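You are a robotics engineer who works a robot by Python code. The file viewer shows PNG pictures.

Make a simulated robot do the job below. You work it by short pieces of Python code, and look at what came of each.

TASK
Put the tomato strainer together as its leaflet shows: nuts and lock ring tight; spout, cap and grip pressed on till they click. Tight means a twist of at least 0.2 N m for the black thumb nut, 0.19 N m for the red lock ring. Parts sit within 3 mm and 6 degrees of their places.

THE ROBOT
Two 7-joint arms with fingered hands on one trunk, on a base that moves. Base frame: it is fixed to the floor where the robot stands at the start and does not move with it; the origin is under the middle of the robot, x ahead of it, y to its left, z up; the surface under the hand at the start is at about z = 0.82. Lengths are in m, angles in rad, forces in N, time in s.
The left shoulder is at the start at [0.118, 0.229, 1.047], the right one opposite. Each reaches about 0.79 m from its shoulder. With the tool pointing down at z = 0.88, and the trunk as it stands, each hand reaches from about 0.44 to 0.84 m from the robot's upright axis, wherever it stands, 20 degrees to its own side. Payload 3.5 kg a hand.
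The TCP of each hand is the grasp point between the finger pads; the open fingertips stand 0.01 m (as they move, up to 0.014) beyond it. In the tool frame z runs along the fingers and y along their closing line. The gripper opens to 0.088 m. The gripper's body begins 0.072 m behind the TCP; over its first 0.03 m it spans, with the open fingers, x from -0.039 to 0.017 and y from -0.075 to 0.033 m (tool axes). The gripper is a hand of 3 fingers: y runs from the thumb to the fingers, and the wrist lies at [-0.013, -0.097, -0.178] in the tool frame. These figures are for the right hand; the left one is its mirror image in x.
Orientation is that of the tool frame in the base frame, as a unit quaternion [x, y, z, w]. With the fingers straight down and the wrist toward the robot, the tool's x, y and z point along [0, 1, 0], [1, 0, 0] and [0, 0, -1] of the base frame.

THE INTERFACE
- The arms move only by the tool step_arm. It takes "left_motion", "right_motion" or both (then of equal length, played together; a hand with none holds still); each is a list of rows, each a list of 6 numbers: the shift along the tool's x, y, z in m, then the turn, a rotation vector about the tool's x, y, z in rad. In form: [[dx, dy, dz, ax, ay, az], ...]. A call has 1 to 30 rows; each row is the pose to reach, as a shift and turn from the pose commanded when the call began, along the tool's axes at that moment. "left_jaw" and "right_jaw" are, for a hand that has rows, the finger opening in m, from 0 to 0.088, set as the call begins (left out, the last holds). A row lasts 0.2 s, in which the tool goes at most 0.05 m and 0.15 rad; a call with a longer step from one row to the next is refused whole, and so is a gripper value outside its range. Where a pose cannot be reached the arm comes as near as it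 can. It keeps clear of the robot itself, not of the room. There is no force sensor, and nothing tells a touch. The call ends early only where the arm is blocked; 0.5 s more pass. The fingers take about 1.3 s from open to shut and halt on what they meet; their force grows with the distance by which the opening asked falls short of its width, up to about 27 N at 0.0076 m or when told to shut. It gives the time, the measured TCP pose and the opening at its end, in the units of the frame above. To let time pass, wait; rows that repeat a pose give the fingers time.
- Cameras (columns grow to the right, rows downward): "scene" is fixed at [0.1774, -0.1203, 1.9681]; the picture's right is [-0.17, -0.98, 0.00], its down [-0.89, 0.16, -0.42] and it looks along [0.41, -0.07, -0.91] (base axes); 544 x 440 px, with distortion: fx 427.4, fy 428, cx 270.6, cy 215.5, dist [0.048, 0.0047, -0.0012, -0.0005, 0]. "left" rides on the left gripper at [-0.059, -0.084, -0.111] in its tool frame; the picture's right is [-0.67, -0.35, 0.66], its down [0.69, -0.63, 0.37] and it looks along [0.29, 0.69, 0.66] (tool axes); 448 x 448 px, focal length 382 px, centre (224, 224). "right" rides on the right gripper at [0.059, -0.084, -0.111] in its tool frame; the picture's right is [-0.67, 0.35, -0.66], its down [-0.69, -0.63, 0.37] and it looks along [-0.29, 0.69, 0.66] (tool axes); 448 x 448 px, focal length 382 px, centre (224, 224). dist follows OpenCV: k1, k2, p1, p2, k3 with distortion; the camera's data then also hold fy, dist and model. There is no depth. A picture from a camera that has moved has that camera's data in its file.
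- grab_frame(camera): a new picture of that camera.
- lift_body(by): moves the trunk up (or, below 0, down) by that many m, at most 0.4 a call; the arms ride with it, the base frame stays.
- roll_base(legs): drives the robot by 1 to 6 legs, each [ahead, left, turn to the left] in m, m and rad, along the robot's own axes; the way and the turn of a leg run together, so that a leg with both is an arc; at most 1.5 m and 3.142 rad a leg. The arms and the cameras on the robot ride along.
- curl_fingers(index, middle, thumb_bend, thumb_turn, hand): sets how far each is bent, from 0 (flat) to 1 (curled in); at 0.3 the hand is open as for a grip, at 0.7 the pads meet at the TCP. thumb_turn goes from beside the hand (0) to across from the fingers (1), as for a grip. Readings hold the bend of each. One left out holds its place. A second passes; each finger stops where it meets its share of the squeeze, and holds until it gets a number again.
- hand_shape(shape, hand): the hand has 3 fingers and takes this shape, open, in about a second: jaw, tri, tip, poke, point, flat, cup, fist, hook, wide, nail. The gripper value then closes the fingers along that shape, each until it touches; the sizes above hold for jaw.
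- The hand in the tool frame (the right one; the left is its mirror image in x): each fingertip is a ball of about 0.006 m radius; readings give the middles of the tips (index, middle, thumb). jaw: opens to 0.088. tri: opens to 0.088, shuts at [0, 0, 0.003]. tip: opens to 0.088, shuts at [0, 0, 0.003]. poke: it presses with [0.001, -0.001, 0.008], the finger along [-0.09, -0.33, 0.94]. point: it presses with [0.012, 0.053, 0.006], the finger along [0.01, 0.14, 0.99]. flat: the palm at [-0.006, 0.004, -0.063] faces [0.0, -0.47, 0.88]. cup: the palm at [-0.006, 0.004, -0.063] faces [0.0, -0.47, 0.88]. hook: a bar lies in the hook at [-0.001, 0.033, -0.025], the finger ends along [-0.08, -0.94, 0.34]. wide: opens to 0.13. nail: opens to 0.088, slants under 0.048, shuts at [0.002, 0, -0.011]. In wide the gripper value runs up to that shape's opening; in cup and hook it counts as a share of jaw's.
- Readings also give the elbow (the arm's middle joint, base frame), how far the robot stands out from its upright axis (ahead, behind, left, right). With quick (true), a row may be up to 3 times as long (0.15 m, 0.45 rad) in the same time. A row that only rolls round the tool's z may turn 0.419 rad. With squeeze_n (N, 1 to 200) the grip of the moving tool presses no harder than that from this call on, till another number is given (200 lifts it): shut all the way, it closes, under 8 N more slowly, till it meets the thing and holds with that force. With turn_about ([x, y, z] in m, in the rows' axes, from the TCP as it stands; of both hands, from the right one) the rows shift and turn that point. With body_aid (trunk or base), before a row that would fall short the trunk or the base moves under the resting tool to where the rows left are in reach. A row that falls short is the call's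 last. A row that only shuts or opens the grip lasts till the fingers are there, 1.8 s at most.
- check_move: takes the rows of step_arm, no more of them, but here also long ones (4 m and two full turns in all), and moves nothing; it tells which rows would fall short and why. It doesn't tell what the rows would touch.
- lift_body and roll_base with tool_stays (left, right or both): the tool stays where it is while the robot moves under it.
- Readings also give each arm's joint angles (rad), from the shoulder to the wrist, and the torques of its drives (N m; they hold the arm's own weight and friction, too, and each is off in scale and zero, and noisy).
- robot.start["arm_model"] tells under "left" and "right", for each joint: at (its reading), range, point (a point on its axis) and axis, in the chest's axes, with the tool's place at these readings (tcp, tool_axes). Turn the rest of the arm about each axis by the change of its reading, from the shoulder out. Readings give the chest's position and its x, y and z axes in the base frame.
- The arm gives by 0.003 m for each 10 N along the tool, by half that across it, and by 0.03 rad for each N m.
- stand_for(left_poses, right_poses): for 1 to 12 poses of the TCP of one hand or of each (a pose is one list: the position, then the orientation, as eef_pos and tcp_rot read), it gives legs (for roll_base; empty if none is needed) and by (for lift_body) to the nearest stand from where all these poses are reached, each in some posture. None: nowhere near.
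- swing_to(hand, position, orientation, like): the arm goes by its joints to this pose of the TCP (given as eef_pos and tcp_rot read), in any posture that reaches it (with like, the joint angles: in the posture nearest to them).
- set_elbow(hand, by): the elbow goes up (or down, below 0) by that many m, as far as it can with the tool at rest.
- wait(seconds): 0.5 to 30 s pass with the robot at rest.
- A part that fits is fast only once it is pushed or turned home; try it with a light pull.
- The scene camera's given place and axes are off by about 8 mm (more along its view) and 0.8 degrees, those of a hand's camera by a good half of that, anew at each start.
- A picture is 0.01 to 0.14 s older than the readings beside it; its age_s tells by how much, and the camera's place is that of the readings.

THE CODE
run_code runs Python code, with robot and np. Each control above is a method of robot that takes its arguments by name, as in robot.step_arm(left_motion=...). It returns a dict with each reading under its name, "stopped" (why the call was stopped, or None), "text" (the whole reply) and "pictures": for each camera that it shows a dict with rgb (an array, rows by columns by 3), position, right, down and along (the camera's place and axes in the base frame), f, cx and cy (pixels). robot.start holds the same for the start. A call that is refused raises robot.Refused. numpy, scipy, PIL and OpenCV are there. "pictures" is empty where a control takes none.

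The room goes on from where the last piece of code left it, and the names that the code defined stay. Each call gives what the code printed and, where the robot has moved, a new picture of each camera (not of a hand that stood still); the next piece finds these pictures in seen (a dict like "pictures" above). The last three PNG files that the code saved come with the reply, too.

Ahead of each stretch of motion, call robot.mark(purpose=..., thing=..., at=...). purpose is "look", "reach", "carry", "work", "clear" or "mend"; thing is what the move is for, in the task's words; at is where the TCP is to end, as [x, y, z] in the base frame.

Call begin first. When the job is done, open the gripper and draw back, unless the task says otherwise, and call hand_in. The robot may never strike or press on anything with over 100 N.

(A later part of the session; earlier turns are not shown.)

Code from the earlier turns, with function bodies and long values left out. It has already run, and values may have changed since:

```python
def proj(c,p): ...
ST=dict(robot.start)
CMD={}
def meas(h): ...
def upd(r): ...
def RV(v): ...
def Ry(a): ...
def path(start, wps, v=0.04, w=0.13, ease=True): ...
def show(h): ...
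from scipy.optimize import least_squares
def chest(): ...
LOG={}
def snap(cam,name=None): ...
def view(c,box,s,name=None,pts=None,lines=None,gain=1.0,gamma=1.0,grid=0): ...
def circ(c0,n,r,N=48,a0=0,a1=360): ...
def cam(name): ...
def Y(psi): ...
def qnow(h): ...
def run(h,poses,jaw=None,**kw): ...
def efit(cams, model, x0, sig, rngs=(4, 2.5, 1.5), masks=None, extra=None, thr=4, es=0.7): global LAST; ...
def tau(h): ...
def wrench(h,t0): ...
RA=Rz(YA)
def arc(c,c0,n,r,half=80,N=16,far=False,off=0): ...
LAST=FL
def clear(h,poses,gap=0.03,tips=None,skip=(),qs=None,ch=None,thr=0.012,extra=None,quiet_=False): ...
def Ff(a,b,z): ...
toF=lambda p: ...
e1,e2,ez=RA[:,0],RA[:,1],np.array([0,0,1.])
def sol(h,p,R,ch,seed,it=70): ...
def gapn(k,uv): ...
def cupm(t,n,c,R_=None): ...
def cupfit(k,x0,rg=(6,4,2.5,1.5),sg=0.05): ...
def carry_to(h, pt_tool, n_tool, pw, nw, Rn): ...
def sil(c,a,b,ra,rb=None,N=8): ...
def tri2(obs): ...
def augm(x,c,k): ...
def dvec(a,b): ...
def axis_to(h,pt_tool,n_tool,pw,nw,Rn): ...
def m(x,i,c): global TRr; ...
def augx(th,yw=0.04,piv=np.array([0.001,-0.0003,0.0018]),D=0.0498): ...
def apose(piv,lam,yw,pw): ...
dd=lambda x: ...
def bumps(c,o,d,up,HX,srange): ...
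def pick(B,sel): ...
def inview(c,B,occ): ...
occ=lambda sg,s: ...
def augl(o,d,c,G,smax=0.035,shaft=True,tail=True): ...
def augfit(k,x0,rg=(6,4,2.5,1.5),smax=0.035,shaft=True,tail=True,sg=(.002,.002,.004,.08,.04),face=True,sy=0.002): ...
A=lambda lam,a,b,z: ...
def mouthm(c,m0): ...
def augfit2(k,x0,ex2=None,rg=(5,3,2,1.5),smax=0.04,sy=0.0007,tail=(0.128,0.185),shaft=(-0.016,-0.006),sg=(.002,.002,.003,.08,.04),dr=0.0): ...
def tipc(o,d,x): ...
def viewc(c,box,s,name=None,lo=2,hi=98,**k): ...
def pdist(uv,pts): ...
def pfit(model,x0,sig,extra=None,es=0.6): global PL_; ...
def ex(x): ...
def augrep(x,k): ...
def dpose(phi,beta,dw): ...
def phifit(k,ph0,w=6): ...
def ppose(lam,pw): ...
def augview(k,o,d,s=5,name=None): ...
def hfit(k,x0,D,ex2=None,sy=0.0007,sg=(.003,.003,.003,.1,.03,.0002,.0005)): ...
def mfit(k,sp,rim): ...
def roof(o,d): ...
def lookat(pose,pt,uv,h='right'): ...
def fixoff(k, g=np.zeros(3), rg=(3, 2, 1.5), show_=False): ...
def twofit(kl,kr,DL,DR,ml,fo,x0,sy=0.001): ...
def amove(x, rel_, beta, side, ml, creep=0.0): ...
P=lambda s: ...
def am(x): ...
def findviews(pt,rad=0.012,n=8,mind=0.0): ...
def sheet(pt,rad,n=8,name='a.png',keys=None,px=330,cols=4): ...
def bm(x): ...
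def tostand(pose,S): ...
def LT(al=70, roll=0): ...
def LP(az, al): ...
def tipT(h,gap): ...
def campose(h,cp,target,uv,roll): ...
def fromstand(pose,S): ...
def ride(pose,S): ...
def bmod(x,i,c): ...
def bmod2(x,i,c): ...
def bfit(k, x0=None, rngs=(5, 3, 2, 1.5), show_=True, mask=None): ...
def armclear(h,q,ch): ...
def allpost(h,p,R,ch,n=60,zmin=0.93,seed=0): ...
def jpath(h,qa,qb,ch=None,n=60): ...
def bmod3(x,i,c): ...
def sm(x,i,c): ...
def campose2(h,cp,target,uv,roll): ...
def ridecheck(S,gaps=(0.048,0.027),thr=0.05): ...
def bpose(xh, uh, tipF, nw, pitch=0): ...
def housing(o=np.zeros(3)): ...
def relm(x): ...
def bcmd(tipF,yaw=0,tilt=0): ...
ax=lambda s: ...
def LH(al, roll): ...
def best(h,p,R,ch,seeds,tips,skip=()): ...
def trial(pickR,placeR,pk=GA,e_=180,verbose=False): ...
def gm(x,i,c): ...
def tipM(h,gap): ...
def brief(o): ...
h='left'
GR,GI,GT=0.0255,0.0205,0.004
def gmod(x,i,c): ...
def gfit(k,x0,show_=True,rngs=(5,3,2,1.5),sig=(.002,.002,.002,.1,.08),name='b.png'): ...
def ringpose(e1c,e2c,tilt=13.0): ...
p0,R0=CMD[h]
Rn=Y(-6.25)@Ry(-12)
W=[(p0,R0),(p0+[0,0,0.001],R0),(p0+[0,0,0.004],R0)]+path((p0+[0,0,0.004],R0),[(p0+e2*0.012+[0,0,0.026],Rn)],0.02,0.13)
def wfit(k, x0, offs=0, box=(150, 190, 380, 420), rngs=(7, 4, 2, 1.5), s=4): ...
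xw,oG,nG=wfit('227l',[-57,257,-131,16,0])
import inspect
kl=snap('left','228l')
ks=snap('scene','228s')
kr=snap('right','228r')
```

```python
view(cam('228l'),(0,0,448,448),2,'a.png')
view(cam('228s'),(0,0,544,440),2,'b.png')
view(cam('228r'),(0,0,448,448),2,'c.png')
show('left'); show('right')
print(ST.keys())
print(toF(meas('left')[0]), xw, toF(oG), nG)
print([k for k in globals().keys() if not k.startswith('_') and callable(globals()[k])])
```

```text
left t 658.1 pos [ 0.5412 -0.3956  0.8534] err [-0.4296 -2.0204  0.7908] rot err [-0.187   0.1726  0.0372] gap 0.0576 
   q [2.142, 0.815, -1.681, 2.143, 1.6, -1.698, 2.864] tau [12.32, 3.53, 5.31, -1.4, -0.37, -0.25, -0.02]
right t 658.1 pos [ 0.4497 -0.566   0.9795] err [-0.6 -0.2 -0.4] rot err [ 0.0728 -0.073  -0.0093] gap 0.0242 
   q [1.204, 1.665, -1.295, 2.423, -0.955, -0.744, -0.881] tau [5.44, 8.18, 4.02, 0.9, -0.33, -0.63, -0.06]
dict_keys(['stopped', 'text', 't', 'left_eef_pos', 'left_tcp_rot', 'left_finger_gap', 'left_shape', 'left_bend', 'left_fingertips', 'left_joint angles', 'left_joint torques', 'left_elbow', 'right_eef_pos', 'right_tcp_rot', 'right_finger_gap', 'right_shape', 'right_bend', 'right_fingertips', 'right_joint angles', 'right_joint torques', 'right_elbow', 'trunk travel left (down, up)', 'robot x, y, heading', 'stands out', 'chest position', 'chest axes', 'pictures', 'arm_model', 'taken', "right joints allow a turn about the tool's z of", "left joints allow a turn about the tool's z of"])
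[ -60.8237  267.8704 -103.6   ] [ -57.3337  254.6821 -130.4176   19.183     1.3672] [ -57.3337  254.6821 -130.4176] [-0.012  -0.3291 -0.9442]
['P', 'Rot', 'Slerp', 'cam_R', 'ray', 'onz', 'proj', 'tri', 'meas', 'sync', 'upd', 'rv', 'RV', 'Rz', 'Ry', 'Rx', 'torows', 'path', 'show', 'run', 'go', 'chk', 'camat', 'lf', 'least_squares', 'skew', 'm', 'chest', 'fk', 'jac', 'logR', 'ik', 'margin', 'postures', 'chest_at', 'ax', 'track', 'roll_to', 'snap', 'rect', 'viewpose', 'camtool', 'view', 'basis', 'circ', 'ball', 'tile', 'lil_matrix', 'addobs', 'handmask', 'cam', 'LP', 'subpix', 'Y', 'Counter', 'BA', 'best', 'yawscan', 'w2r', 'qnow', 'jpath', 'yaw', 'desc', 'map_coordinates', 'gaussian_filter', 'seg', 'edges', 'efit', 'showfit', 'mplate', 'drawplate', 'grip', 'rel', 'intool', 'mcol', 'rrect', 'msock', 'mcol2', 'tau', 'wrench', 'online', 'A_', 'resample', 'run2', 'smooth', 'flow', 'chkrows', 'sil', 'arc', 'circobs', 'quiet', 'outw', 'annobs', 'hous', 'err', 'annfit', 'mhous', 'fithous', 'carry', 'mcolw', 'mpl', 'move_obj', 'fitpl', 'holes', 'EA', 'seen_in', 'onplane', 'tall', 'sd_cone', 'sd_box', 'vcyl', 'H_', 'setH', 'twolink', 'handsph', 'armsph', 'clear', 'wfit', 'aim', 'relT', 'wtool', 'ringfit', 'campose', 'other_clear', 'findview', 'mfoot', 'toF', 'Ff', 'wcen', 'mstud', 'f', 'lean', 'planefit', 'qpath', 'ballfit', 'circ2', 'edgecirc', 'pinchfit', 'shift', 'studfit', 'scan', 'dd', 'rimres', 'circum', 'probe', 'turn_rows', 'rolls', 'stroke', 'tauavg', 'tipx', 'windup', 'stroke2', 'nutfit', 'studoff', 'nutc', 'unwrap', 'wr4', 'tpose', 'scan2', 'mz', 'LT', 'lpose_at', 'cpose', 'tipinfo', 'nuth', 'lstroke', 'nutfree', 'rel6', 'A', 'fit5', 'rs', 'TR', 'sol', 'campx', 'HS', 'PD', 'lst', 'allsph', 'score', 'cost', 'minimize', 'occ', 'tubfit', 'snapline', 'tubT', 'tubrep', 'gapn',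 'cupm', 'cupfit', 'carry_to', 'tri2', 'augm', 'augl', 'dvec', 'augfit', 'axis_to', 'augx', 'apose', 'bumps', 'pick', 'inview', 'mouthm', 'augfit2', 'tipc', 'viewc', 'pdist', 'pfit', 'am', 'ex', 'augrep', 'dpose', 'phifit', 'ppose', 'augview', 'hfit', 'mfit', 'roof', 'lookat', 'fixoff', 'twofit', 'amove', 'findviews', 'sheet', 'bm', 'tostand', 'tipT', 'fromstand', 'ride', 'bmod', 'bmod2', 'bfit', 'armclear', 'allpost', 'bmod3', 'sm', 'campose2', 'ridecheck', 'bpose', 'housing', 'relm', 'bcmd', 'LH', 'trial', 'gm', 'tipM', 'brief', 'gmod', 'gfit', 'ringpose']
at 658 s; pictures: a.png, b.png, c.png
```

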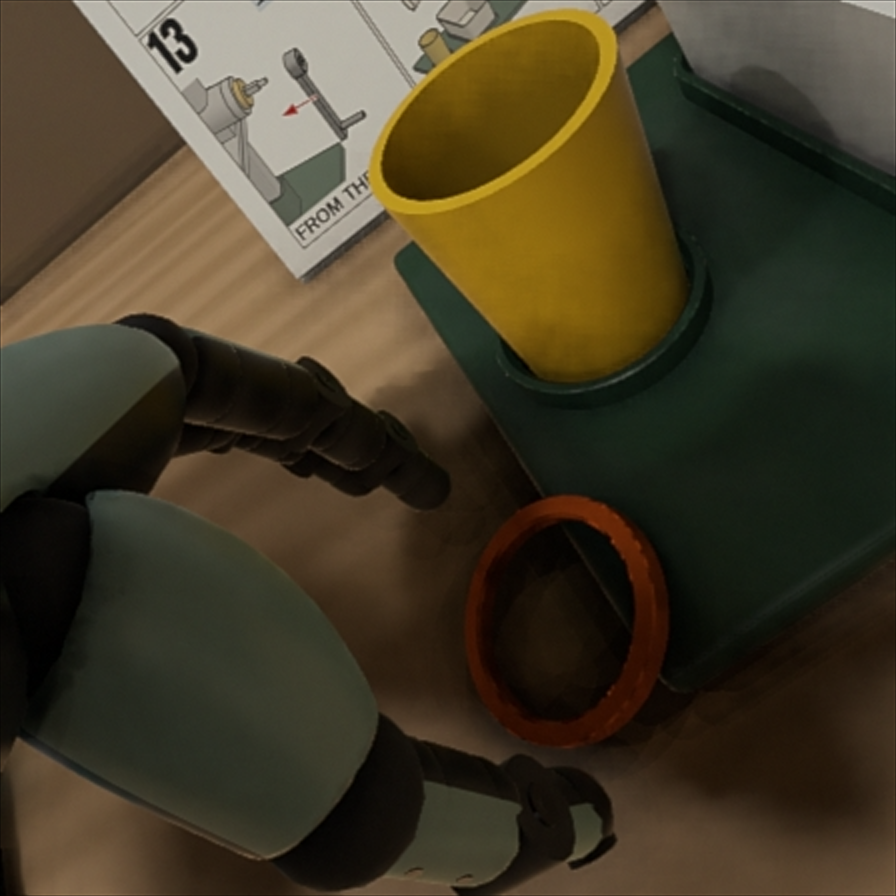

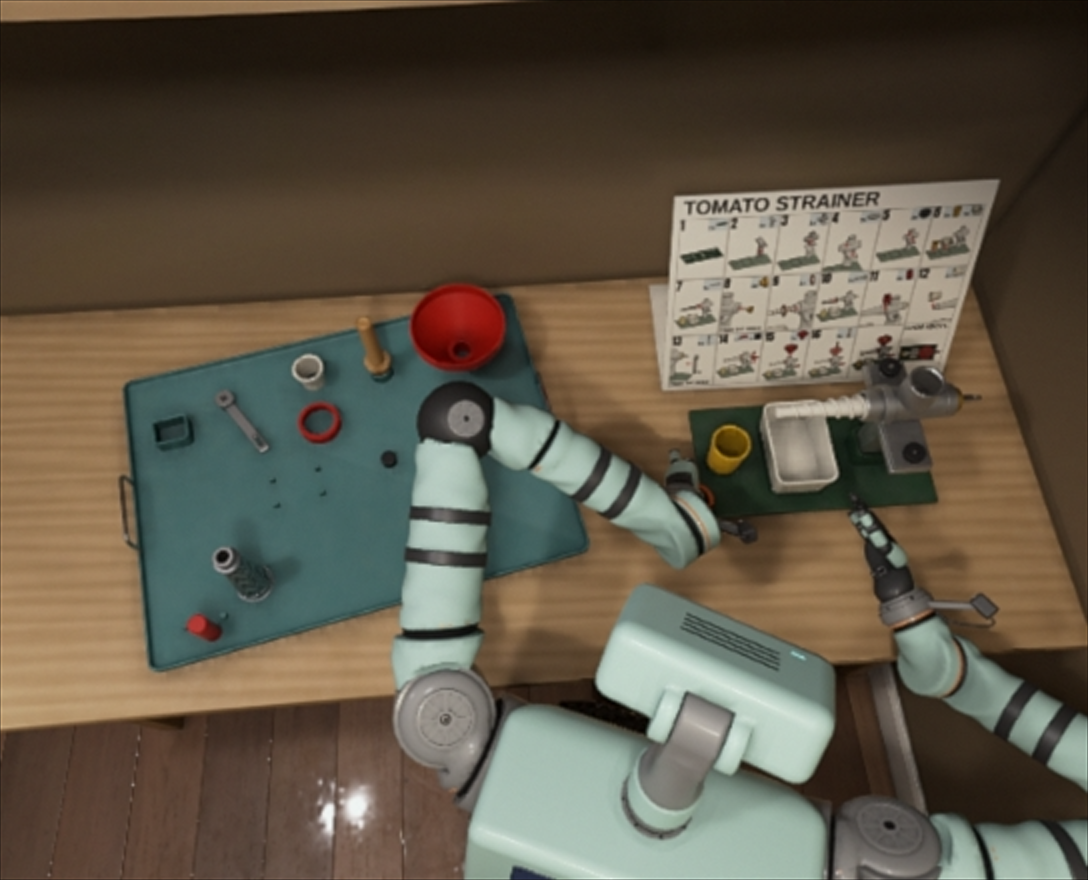

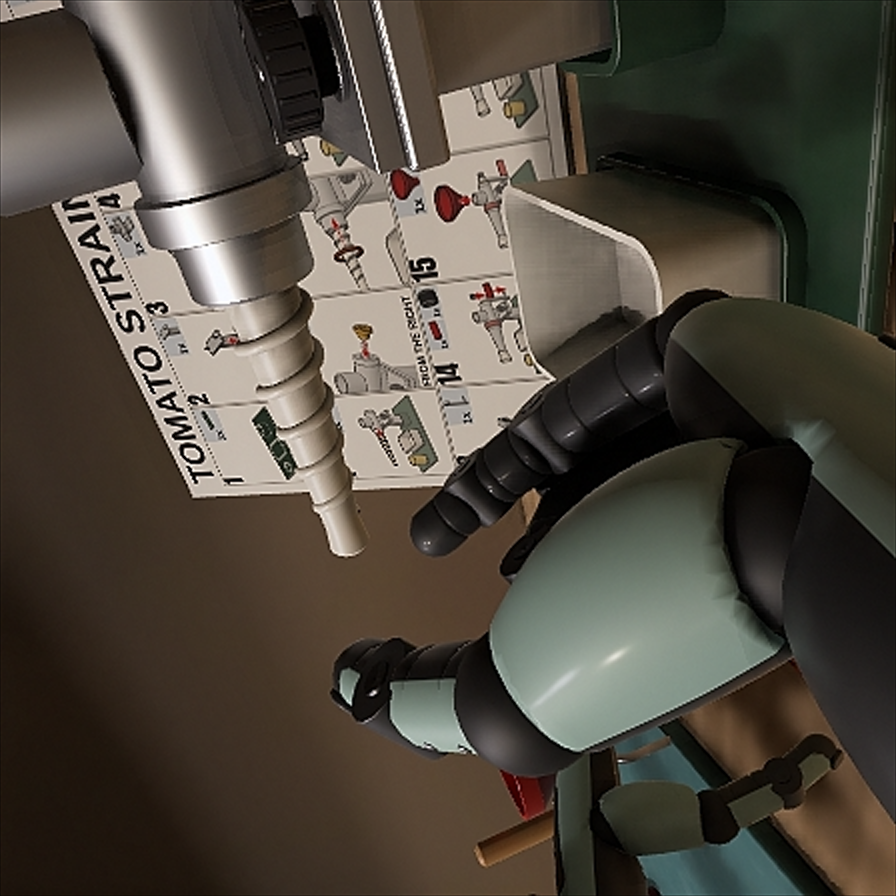

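```python
h='left'
def frame2(a,b):
    a=a/np.linalg.norm(a); b=b-a*(a@b); b/=np.linalg.norm(b); return np.c_[a,b,np.cross(a,b)]
cG=oG-nG*0.002
ptG=np.array([-3.8,-1.1,2.6])/1e3
def gpose(lean,yawd,up=0.0):
    d=e1-nG*(e1@nG); d/=np.linalg.norm(d)
    d=RV(-nG*np.radians(yawd))@d
    z=-ez*np.cos(np.radians(lean))+e2*np.sin(np.radians(lean))
    R=frame2(d,z)@frame2(np.array([-3.1,64.1,1.4]),np.array([0,0,1.])).T
    return (cG+ez*up-R@ptG,R)
tips=np.array(ST['left_fingertips']) if not isinstance(ST['left_fingertips'],dict) else np.array(list(ST['left_fingertips'].values()))
print(tips)
for lean in (6,9,12):
  for yd in (0,5,8):
    p,R=gpose(lean,yd)
    nt=R.T@nG
    print(lean,yd,'n in tool',nt.round(2),np.degrees(np.arctan2(nt[0],nt[2])).round(1),[toF(p+R@t).round(1) for t in tips])
    clear(h,[(p,R)],tips=tips,thr=0.012)
    o=sol(h,p,R,chest(),qnow(h)); print('   ',o if not isinstance(o,tuple) else [np.round(x,2) if not isinstance(x,str) else x for x in o])
```

```text
[[-0.0053  0.0348  0.0031]
 [ 0.0101  0.0537  0.0029]
 [-0.0029 -0.0386  0.0015]]
6 0 n in tool [-0.42 -0.04  0.9 ] -25.1 [array([ -21.5,  255.8, -127.4]), array([  -3.5,  272.1, -124.7]), array([ -94.9,  254.1, -129.2])]
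clear: [(-0.7, 'table', 0, 'thumbtip'), (6.6, 'base', 0, 'indextip')]
    [array([ 2.3 ,  0.54, -1.87,  1.88,  1.9 , -1.76,  2.77]), np.float64(0.0)]
6 5 n in tool [-0.42 -0.04  0.9 ] -25.1 [array([ -21.6,  258.8, -128.4]), array([  -5. ,  276.5, -126.3]), array([ -94.7,  251. , -128.1])]
clear: [(0.4, 'table', 0, 'indextip'), (6.1, 'base', 0, 'thumbtip')]
    [array([ 2.33,  0.51, -1.9 ,  1.83,  1.98, -1.73,  2.78]), np.float64(0.0)]
6 8 n in tool [-0.42 -0.04  0.91] -25.1 [array([ -21.8,  260.5, -129.1]), array([  -6.1,  279.1, -127.2]), array([ -94.4,  249.2, -127.5])]
clear: [(-0.3, 'table', 0, 'indextip'), (4.8, 'base', 0, 'thumbtip')]
    [array([ 2.34,  0.5 , -1.92,  1.8 ,  2.02, -1.72,  2.79]), np.float64(0.0)]
9 0 n in tool [-0.47 -0.04  0.88] -28.1 [array([ -21.5,  255.8, -127.4]), array([  -3.5,  272. , -123.9]), array([ -94.9,  254.1, -129.2])]
clear: [(-0.7, 'table', 0, 'thumbtip'), (6.6, 'base', 0, 'indextip'), (11.6, 'cup', 0, 'index')]
    [array([ 2.32,  0.5 , -1.89,  1.84,  1.95, -1.78,  2.73]), np.float64(0.0)]
9 5 n in tool [-0.47 -0.04  0.88] -28.1 [array([ -21.6,  258.8, -128.4]), array([  -5. ,  276.3, -125.4]), array([ -94.7,  251. , -128.2])]
clear: [(0.3, 'table', 0, 'thumbtip'), (6.1, 'base', 0, 'thumbtip'), (11.8, 'cup', 0, 'index')]
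    [array([ 2.34,  0.48, -1.92,  1.79,  2.03, -1.75,  2.74]), np.float64(0.0)]
9 8 n in tool [-0.47 -0.04  0.88] -28.0 [array([ -21.8,  260.5, -129.1]), array([  -6. ,  278.9, -126.4]), array([ -94.4,  249.2, -127.5])]
clear: [(-0.3, 'table', 0, 'indextip'), (4.8, 'base', 0, 'thumbtip'), (11.8, 'cup', 0, 'index')]
    [array([ 2.35,  0.47, -1.93,  1.76,  2.07, -1.74,  2.75]), np.float64(0.0)]
12 0 n in tool [-0.52 -0.04  0.86] -31.1 [array([ -21.5,  255.8, -127.4]), array([  -3.6,  271.7, -123. ]), array([ -94.9,  254.1, -129.3])]
clear: [(-0.8, 'table', 0, 'thumbtip'), (6.5, 'base', 0, 'indextip'), (9.3, 'cup', 0, 'index')]
    [array([ 2.33,  0.47, -1.91,  1.8 ,  2.  , -1.79,  2.7 ]), np.float64(0.0)]
12 5 n in tool [-0.52 -0.04  0.86] -31.1 [array([ -21.6,  258.7, -128.4]), array([  -5. ,  276.1, -124.6]), array([ -94.7,  251. , -128.2])]
clear: [(0.3, 'table', 0, 'thumbtip'), (6.1, 'base', 0, 'thumbtip'), (8.9, 'cup', 0, 'index')]
    [array([ 2.35,  0.45, -1.93,  1.75,  2.08, -1.78,  2.71]), np.float64(0.0)]
12 8 n in tool [-0.51 -0.04  0.86] -31.0 [array([ -21.8,  260.5, -129. ]), array([  -6. ,  278.7, -125.5]), array([ -94.4,  249.2, -127.6])]
clear: [(-0.2, 'table', 0, 'indextip'), (4.8, 'base', 0, 'thumbtip'), (8.7, 'cup', 0, 'index')]
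    [array([ 2.36,  0.44, -1.94,  1.72,  2.13, -1.77,  2.71]), np.float64(0.0)]
at 658 s; pictures: none, as the robot has not moved
```

```python
h='left'
tg=gpose(12,4,0.011)
robot.mark(purpose='mend',thing='orange gasket',at=list(gpose(12,4)[0]))
ps=path(CMD[h],[tg],v=0.01,w=0.1)
clear(h,ps,tips=tips,thr=0.008)
r=run(h,ps,None,squeeze_n=7)
show(h); print(ST['left_shape'],ST['left_bend'],ST['left_fingertips'])
snap('left','229l')
xw2=wfit('229l',xw); print(xw2)
```

```text
clear: all > 8 mm ((np.float64(9.2), 'cup', 5, 'index'))
left t 659.8 pos [ 0.5428 -0.4059  0.8429] err [-1.4305 -0.6578  0.0691] rot err [-0.213   0.089   0.0465] gap 0.0576 
   q [2.285, 0.501, -1.815, 1.77, 2.08, -1.93, 2.754] tau [13.9, 4.57, 4.81, -2.19, -0.31, -0.38, -0.02]
fingers [0.44, 0.27, 0.43, 0.97] [[-0.0053, 0.0348, 0.0031], [0.0101, 0.0537, 0.0029], [-0.0029, -0.0386, 0.0015]]
fit [ -58.8486  255.9411 -129.9042   19.8992    0.2845] 
 sd [0.3085 0.379  0.4389 0.2054 0.1898] n 92 rms 0.43
(array([ -58.8486,  255.9411, -129.9042,   19.8992,    0.2845]), array([ 0.5419, -0.4077,  0.8271]), array([-0.0321, -0.3389, -0.9403]))
at 660 s; pictures: scene, left, b.png
```

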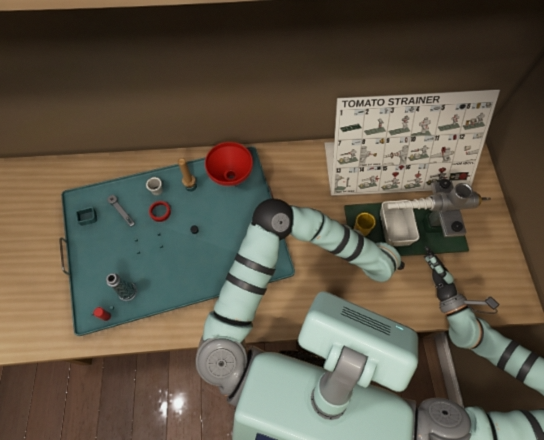

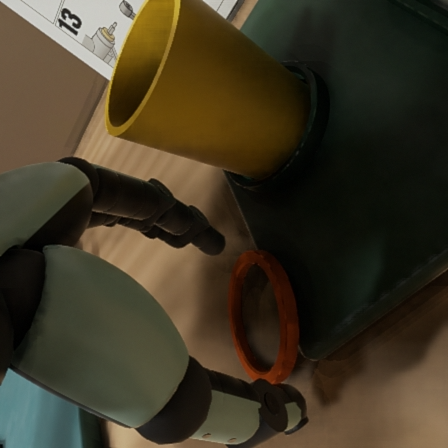

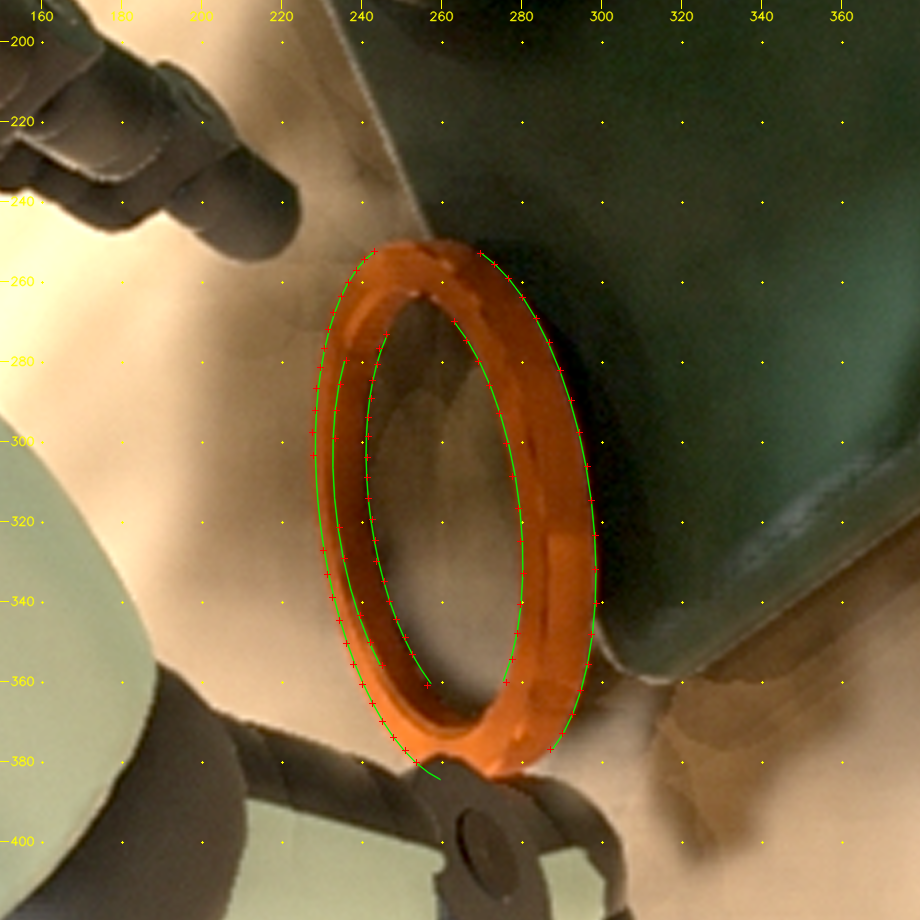

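```python
xw,oG,nG=xw2; cG=oG-nG*0.002
c=cam('229l'); pT,RT=c['tool']
ct=RT.T@(cG-pT); nt=RT.T@nG
print('ring in tool',ct*1e3,nt, 'shift',(ct-ptG)*1e3,'world',RA.T@(RT@(ct-ptG))*1e3)
L=[]
for t,rr in zip(tips,(5.8,5.8,7.3)):
    pw=pT+RT@t; n=pw-c['position']; n/=np.linalg.norm(n)
    L.append(circ(pw,n,rr/1e3))
viewc(c,(170,200,350,448),4,'a.png',lines=L)
print('normal . pinch line',np.degrees(np.arcsin(nt@np.array([-3.1,64.1,1.4])/64.2)))
```

```text
ring in tool [-3.8802 -1.2878 13.3833] [-0.5218 -0.0625  0.8508] shift [-0.0802 -0.1878 10.7833] world [ -0.1255   2.1059 -10.5769]
Traceback (most recent call last):
  File "code409", line 9, in <module>
    viewc(c,(170,200,350,448),4,'a.png',lines=L)
    ~~~~~^^^^^^^^^^^^^^^^^^^^^^^^^^^^^^^^^^^^^^^
  File "code296", line 2, in viewc
    x0,y0,x1,y1=[int(b) for b in box]; a=c['rgb'][max(y0,0):y1,max(x0,0):x1]; l,u=np.percentile(a,lo),np.percentile(a,hi); c2=dict(c); c2['rgb']=np.clip((c['rgb'].astype(float)-l)/(u-l)*255,0,255).astype(np.uint8); return view(c2,box,s,name,**k)
                                                                                                                                                                                                                              ~~~~^^^^^^^^^^^^^^^^^^^
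  File "code10", line 20, in view
    cv2.polylines(im,[np.round(np.clip(T(l),-2e4,2e4)*16).astype(np.int32)],False,col,1,cv2.LINE_AA,4)
                                       ~^^^
  File "code10", line 9, in <lambda>
    T=lambda p:(np.atleast_2d(p)*s+M[:,2])
                ~~~~~~~~~~~~~~~~~~^~~~~~~
ValueError: operands could not be broadcast together with shapes (49,3) (2,)
at 660 s; pictures: none, as the robot has not moved
```

```python
viewc(c,(170,200,350,448),4,'a.png',lines=[proj(c,l) for l in L])
print('normal . pinch line',np.degrees(np.arcsin(nt@np.array([-3.1,64.1,1.4])/64.2)))
```

```text
normal . pinch line -1.0685330539418623
at 660 s; pictures: a.png
```

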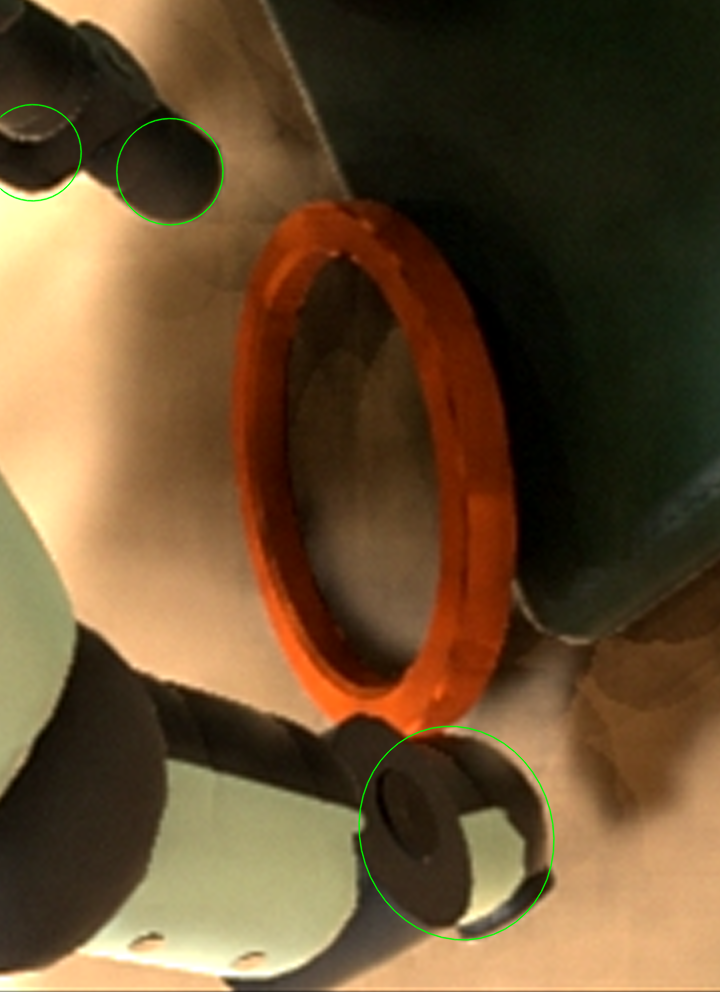

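```python
h='left'
p,R=CMD[h]
tg=(p+R@np.array([-0.1,-0.2,10.9])/1e3,R)
t0=tau(h)
r=run(h,[((p+tg[0])/2,R),tg],None,squeeze_n=7)
show(h); print(wrench(h,t0))
snap('left','230l')
xw2=wfit('230l',xw); 
c=cam('230l'); pT,RT=c['tool']
ct=RT.T@(xw2[1]-xw2[2]*0.002-pT); nt=RT.T@xw2[2]
print('ring in tool',ct*1e3,nt, 'shift',(ct-ptG)*1e3)
print('tips off plane',[(nt@(t-ct)*1e3).round(2) for t in tips])
```

```text
left t 660.5 pos [ 0.5427 -0.4043  0.8322] err [-1.6446 -1.2087  0.0565] rot err [-0.0589  0.0994 -0.0321] gap 0.0576 
   q [2.267, 0.494, -1.826, 1.773, 2.058, -1.918, 2.765] tau [13.56, 4.74, 4.67, -2.17, -0.31, -0.27, 0.03]
[-0.3976 -0.2099  0.7603  0.1253 -0.0546  0.0204]
fit [ -59.401   255.3611 -129.6275   19.9811    0.2933] 
 sd [0.3235 0.388  0.4089 0.1994 0.1846] n 86 rms 0.49
ring in tool [-3.728  -1.4908  2.1872] [-0.5253 -0.0618  0.8486] shift [ 0.072  -0.3908 -0.4128]
tips off plane [np.float64(-0.64), np.float64(-10.07), np.float64(1.28)]
at 661 s; pictures: scene, left, b.png
```

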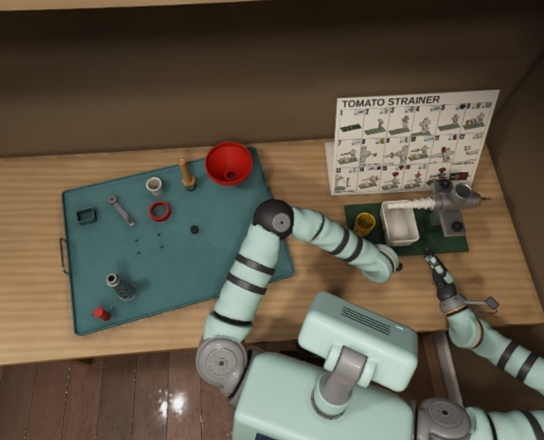

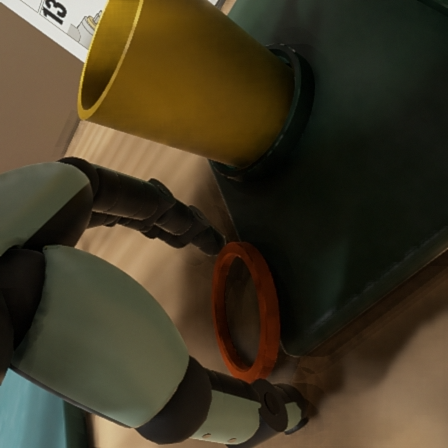

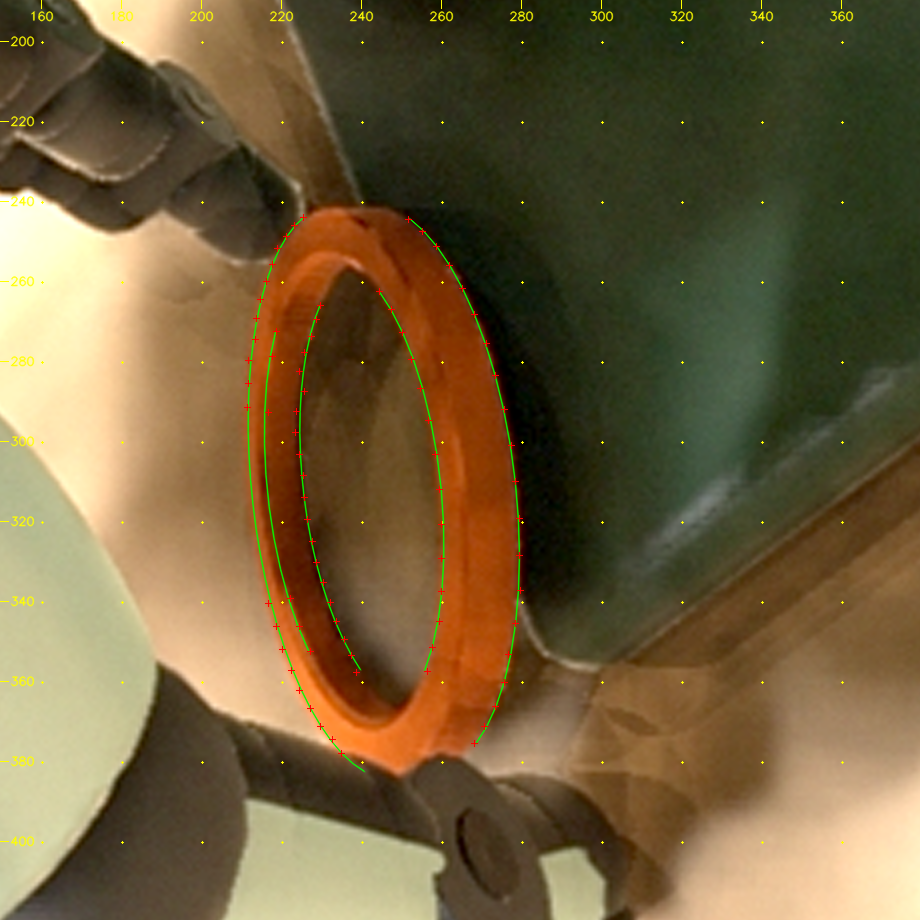

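```python
r=robot.curl_fingers(index=0.7,thumb_bend=0.7,hand='left'); upd(r)
print(r['stopped'],ST['left_shape'],ST['left_bend'],ST['left_fingertips'],ST['left_finger_gap'])
snap('left','231l')
xw2=wfit('231l',xw2[0]); 
c=cam('231l'); pT,RT=c['tool']; tips=np.array(ST['left_fingertips'])
ct=RT.T@(xw2[1]-xw2[2]*0.002-pT); nt=RT.T@xw2[2]
print('ring in tool',ct*1e3,nt)
print('tips off plane',[(nt@(t-ct)*1e3).round(2) for t in tips],[ (np.linalg.norm(t-ct)*1e3).round(1) for t in tips])
```

```text
None fingers [0.43, 0.27, 0.43, 0.99] [[-0.0083, 0.0354, 0.0041], [0.0101, 0.0537, 0.0029], [-0.0002, -0.0225, 0.0038]] 0.0421
fit [ -56.674   255.8872 -128.8818   17.3874    2.961 ] 
 sd [0.5329 0.539  0.5962 0.298  0.2731] n 65 rms 0.62
ring in tool [-3.4889  1.0947  1.741 ] [-0.4879 -0.0098  0.8728]
tips off plane [np.float64(4.07), np.float64(-6.13), np.float64(0.42)] [np.float64(34.7), np.float64(54.3), np.float64(23.9)]
at 662 s; pictures: scene, left, b.png
```

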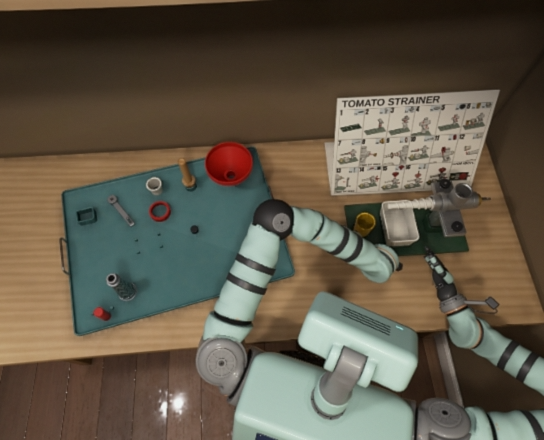

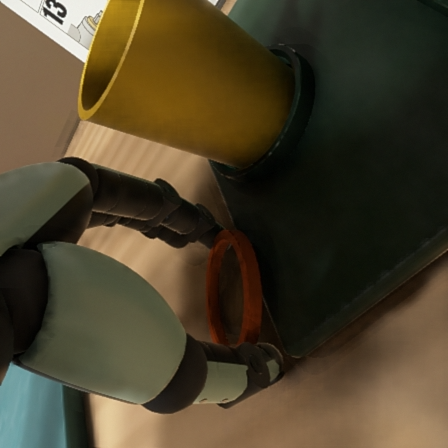

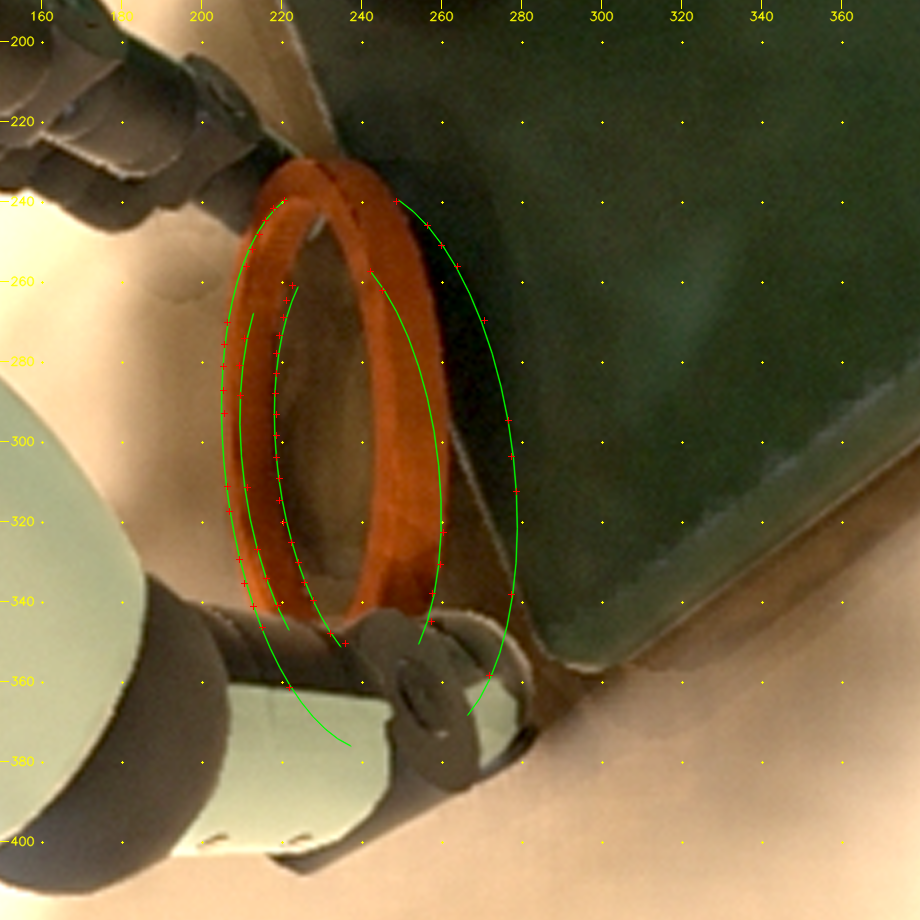

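```python
for x0 in ([0.0,0.006,0.002,np.radians(-42),0.0],):
    xg=gfit('231l',np.array(x0),rngs=(12,8,5,3,2,1.5),sig=(0.01,0.01,0.01,0.3,0.2))
    print(xg)
L=[]
for t,rr in zip(tips,(5.8,5.8,7.3)):
    pw=pT+RT@t; n=pw-c['position']; n/=np.linalg.norm(n)
    L.append(proj(c,circ(pw,n,rr/1e3)))
viewc(c,(170,200,320,420),5,'a.png',lines=L)
print(r['text'])
```

```text
fit [ 0.0115  0.0158  0.0189 -0.8102 -0.0445] 
 sd [0.002  0.0017 0.0031 0.0061 0.0095] n 43 rms 0.79
angles [-46.4  -2.5] tips behind front face [-5.   3.6]
(array([ 0.0115,  0.0158,  0.0189, -0.8102, -0.0445]), array([-0.7237,  0.0445,  0.6887]))
t: 661.8
left_eef_pos: [0.5428, -0.4043, 0.8324]
left_tcp_rot: [0.7, 0.707, 0.081, -0.062]
left_finger_gap: 0.0421
left_shape: fingers
left_bend: [0.43, 0.27, 0.43, 0.99]
left_fingertips: [[-0.0083, 0.0354, 0.0041], [0.0101, 0.0537, 0.0029], [-0.0002, -0.0225, 0.0038]]
left_joint angles: [2.267, 0.494, -1.826, 1.773, 2.058, -1.918, 2.765]
left_joint torques: [13.55, 5.07, 4.76, -1.89, -0.29, -0.31, 0.0]
left_elbow: [0.5356, -0.1934, 1.145]
right_eef_pos: [0.4497, -0.566, 0.9795]
right_tcp_rot: [0.427, -0.081, 0.638, -0.636]
right_finger_gap: 0.0242
right_shape: tip
right_bend: [0.58, 0.93, 0.58, 1.0]
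right_fingertips: [[0.0002, 0.0185, 0.004], [-0.0071, -0.004, -0.0396], [-0.0001, -0.0186, 0.0018]]
right_joint angles: [1.204, 1.665, -1.295, 2.423, -0.951, -0.744, -0.885]
right_joint torques: [5.3, 7.99, 3.88, 0.99, -0.33, -0.66, -0.08]
right_elbow: [0.0301, -0.7418, 1.0522]
trunk travel left (down, up): [-0.111, 0.343]
robot x, y, heading: [0.0784, -0.1845, -0.492]
stands out: [0.573, 0.258, 0.293, 0.594]
chest position: [0.1387, -0.2113, 1.022]
chest axes: [[0.838, -0.4496, -0.3092], [0.4732, 0.881, 0.0015], [0.2717, -0.1475, 0.951]]
at 662 s; pictures: b.png, a.png
```

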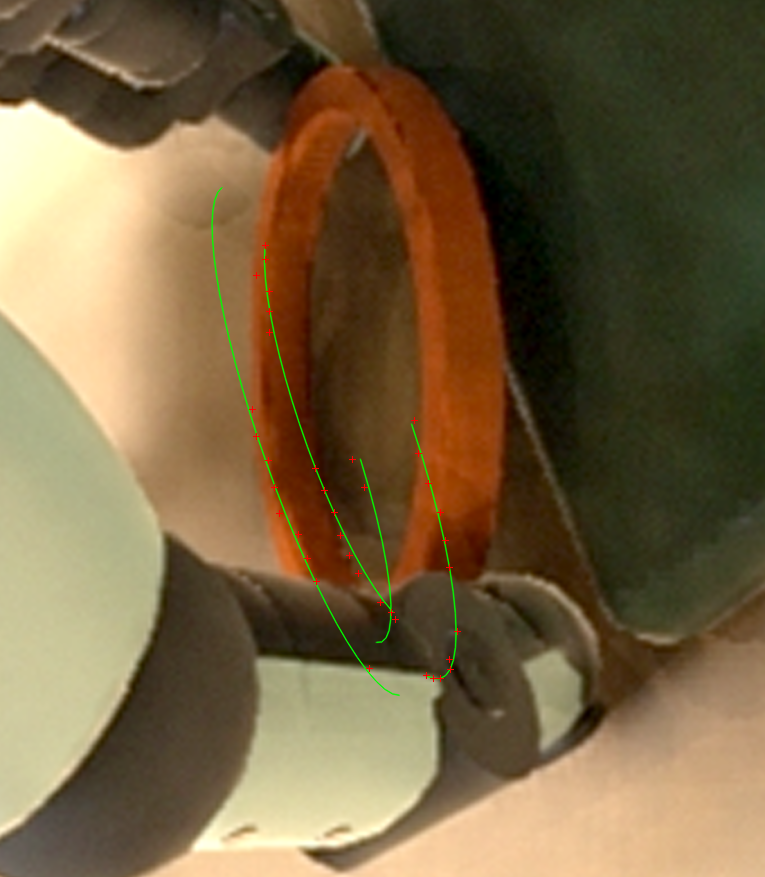

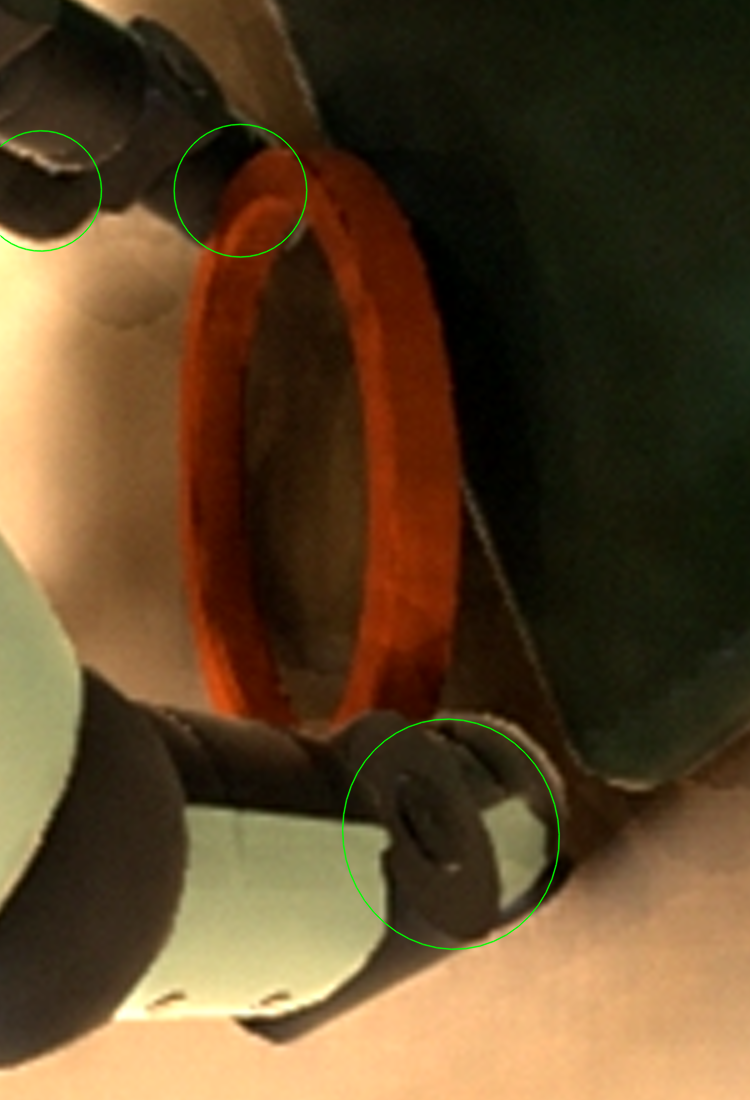

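```python
def ringpts(x,r,dz):
    n=np.array([np.sin(x[3])*np.cos(x[4]),-np.sin(x[4]),np.cos(x[3])*np.cos(x[4])])
    return circ(x[:3]-n*dz,n,r,N=360),n
obs=[((181,450),25.5,4),((190,300),25.5,4),((192,640),25.5,4),((225,195),25.5,4),((460,480),25.5,0),((440,320),25.5,0),((400,205),25.5,0),((452,660),25.5,0),((370,500),20.5,4),((352,300),20.5,4),((366,650),20.5,4),((244,450),20.5,0),((258,290),20.5,0),((262,660),20.5,0),((280,197),20.5,4)]
def res(x):
    o=[]
    for (u,v),rr,dz in obs:
        pts,n=ringpts(x,rr/1e3,dz/1e3); q=proj(c,pT+pts@RT.T)
        o.append(np.min(np.linalg.norm(q-np.array([u/5+170-0.4,v/5+200-0.4]),axis=1)))
    return np.array(o)
s=least_squares(res,np.array([-0.004,0.005,0.001,np.radians(-42),0.1]),x_scale=[1e-3,1e-3,1e-3,.03,.03]); print(s.x,res(s.x).round(1))
xg=gfit('231l',s.x,rngs=(2,1.5,1.5)); print(xg)
ct=xg[0][:3]-xg[1]*0.002; nt=xg[1]
print('tips off mid plane',[(nt@(t-ct)*1e3).round(2) for t in tips],[ (np.linalg.norm(np.cross(t-ct,nt))*1e3).round(1) for t in tips])
print('world',toF(pT+RT@ct),RA.T@RT@nt)
d=tips[0]-tips[2]; d/=np.linalg.norm(d); print('centre off line',(ct-tips[2]-d*(d@(ct-tips[2])))*1e3)
```

```text
[-0.0076 -0.0006 -0.0046 -0.568   0.1521] [0.3 0.6 0.5 1.1 0.4 0.5 1.2 0.8 0.2 1.8 0.9 0.3 1.  0.6 0.5]
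fit [-0.007   0.0005 -0.0034 -0.5716  0.1579] 
 sd [0.0004 0.0005 0.0007 0.0048 0.0049] n 55 rms 0.64
angles [-32.7   9. ] tips behind front face [-1.5 -6. ]
(array([-0.007 ,  0.0005, -0.0034, -0.5716,  0.1579]), array([-0.5342, -0.1572,  0.8306]))
tips off mid plane [np.float64(3.46), np.float64(-10.24), np.float64(7.99)] [np.float64(35.7), np.float64(54.9), np.float64(24.3)]
world [ -56.7698  252.6701 -120.7762] [-0.0894 -0.3691 -0.9251]
centre off line [-2.4466 -0.2955 -9.0258]
at 662 s; pictures: b.png
```

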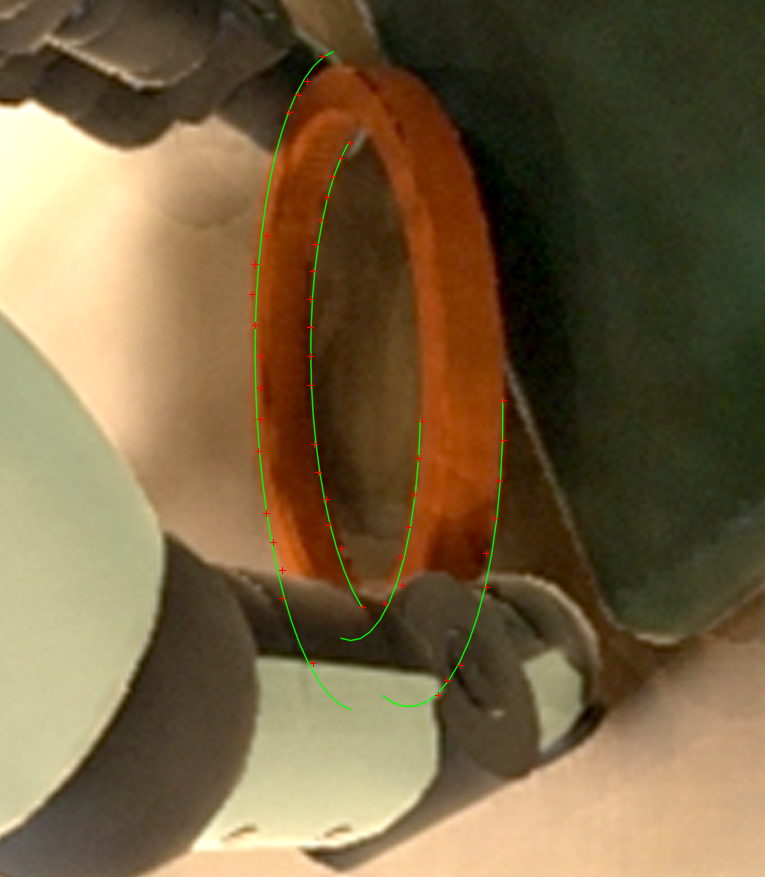

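```python
import cv2
from scipy.spatial import ConvexHull
def orange(c,box):
    a=c['rgb'].astype(np.float32); s=(a[...,0]-1.55*a[...,1])/(a[...,0]+12)
    x0,y0,x1,y1=box; m=cv2.resize(s[y0:y1,x0:x1],None,fx=6,fy=6,interpolation=cv2.INTER_CUBIC)
    return m
box=(190,215,290,375)
m_=orange(c,box); print(np.percentile(m_,[5,50,70,80,90,99]))
mk=(m_>0.17).astype(np.uint8)
cs,hi=cv2.findContours(mk,cv2.RETR_LIST,cv2.CHAIN_APPROX_NONE)
cs=sorted(cs,key=len)[::-1]; print([len(x) for x in cs[:4]])
pts=np.vstack([x[:,0,:] for x in cs[:2] if len(x)>200]).astype(float); pts=(pts+0.5)/6-0.5+np.array(box[:2])
pts=pts[pts[:,1]<340][::12]
def sdpoly(poly,p):
    return np.array([cv2.pointPolygonTest(poly.astype(np.float32).reshape(-1,1,2),(float(a),float(b)),True) for a,b in p])
def sil_sd(x,p,c):
    pT,RT=c['tool']
    n=np.array([np.sin(x[3])*np.cos(x[4]),-np.sin(x[4]),np.cos(x[3])*np.cos(x[4])])
    Q=lambda r,dz: proj(c,pT+circ(x[:3]-n*dz,n,r,N=72)@RT.T)
    o=np.vstack([Q(.0255,0),Q(.0255,.004)]); o=o[ConvexHull(o).vertices]
    so=sdpoly(o,p); si=np.minimum(sdpoly(Q(.0205,0),p),sdpoly(Q(.0205,.004),p))
    return np.minimum(so,-si),[o,Q(.0205,0),Q(.0205,.004)]
for x0 in ([-0.007,0.0005,-0.0034,-0.57,0.158],[-0.003,0.008,0.002,-0.65,0.158]):
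    s=least_squares(lambda x:sil_sd(x,pts,c)[0],np.array(x0),x_scale=[1e-3,1e-3,1e-3,.03,.03],diff_step=None,loss='soft_l1',f_scale=0.5,jac='3-point') 
    from scipy.optimize import minimize
    s=minimize(lambda y:np.sum(np.sqrt(0.25+sil_sd(y*np.array([1e-3,1e-3,1e-3,.02,.02]),pts,c)[0]**2)),s.x/np.array([1e-3,1e-3,1e-3,.02,.02]),method='Nelder-Mead',options=dict(maxfev=900,xatol=0.02,fatol=0.01))
    x=s.x*np.array([1e-3,1e-3,1e-3,.02,.02]); print(x[:3]*1e3,np.degrees(x[3:]),np.std(sil_sd(x,pts,c)[0]))
n=np.array([np.sin(x[3])*np.cos(x[4]),-np.sin(x[4]),np.cos(x[3])*np.cos(x[4])]); ct=x[:3]-n*0.002
print('tips off mid plane',[(n@(t-ct)*1e3).round(2) for t in tips],[ (np.linalg.norm(np.cross(t-ct,n))*1e3).round(1) for t in tips]); print(toF(pT+RT@ct),RA.T@RT@n)
viewc(c,(170,200,320,420),5,'a.png',lines=sil_sd(x,pts,c)[1],pts=pts)
```

```text
[-0.4188 -0.0626  0.0759  0.3317  0.4009  0.4557]
[2988, 16, 12, 11]
[-7.1547 -1.0852 -4.3948] [-33.1934   8.4053] 1.1200831821809198
[-7.1597 -1.0943 -4.4041] [-33.1992   8.4038] 1.1207232531989246
tips off mid plane [np.float64(4.32), np.float64(-9.31), np.float64(8.15)] [np.float64(37.4), np.float64(56.8), np.float64(23.2)]
[ -58.3807  252.1658 -119.9101] [-0.0776 -0.3757 -0.9235]
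at 662 s; pictures: a.png
```

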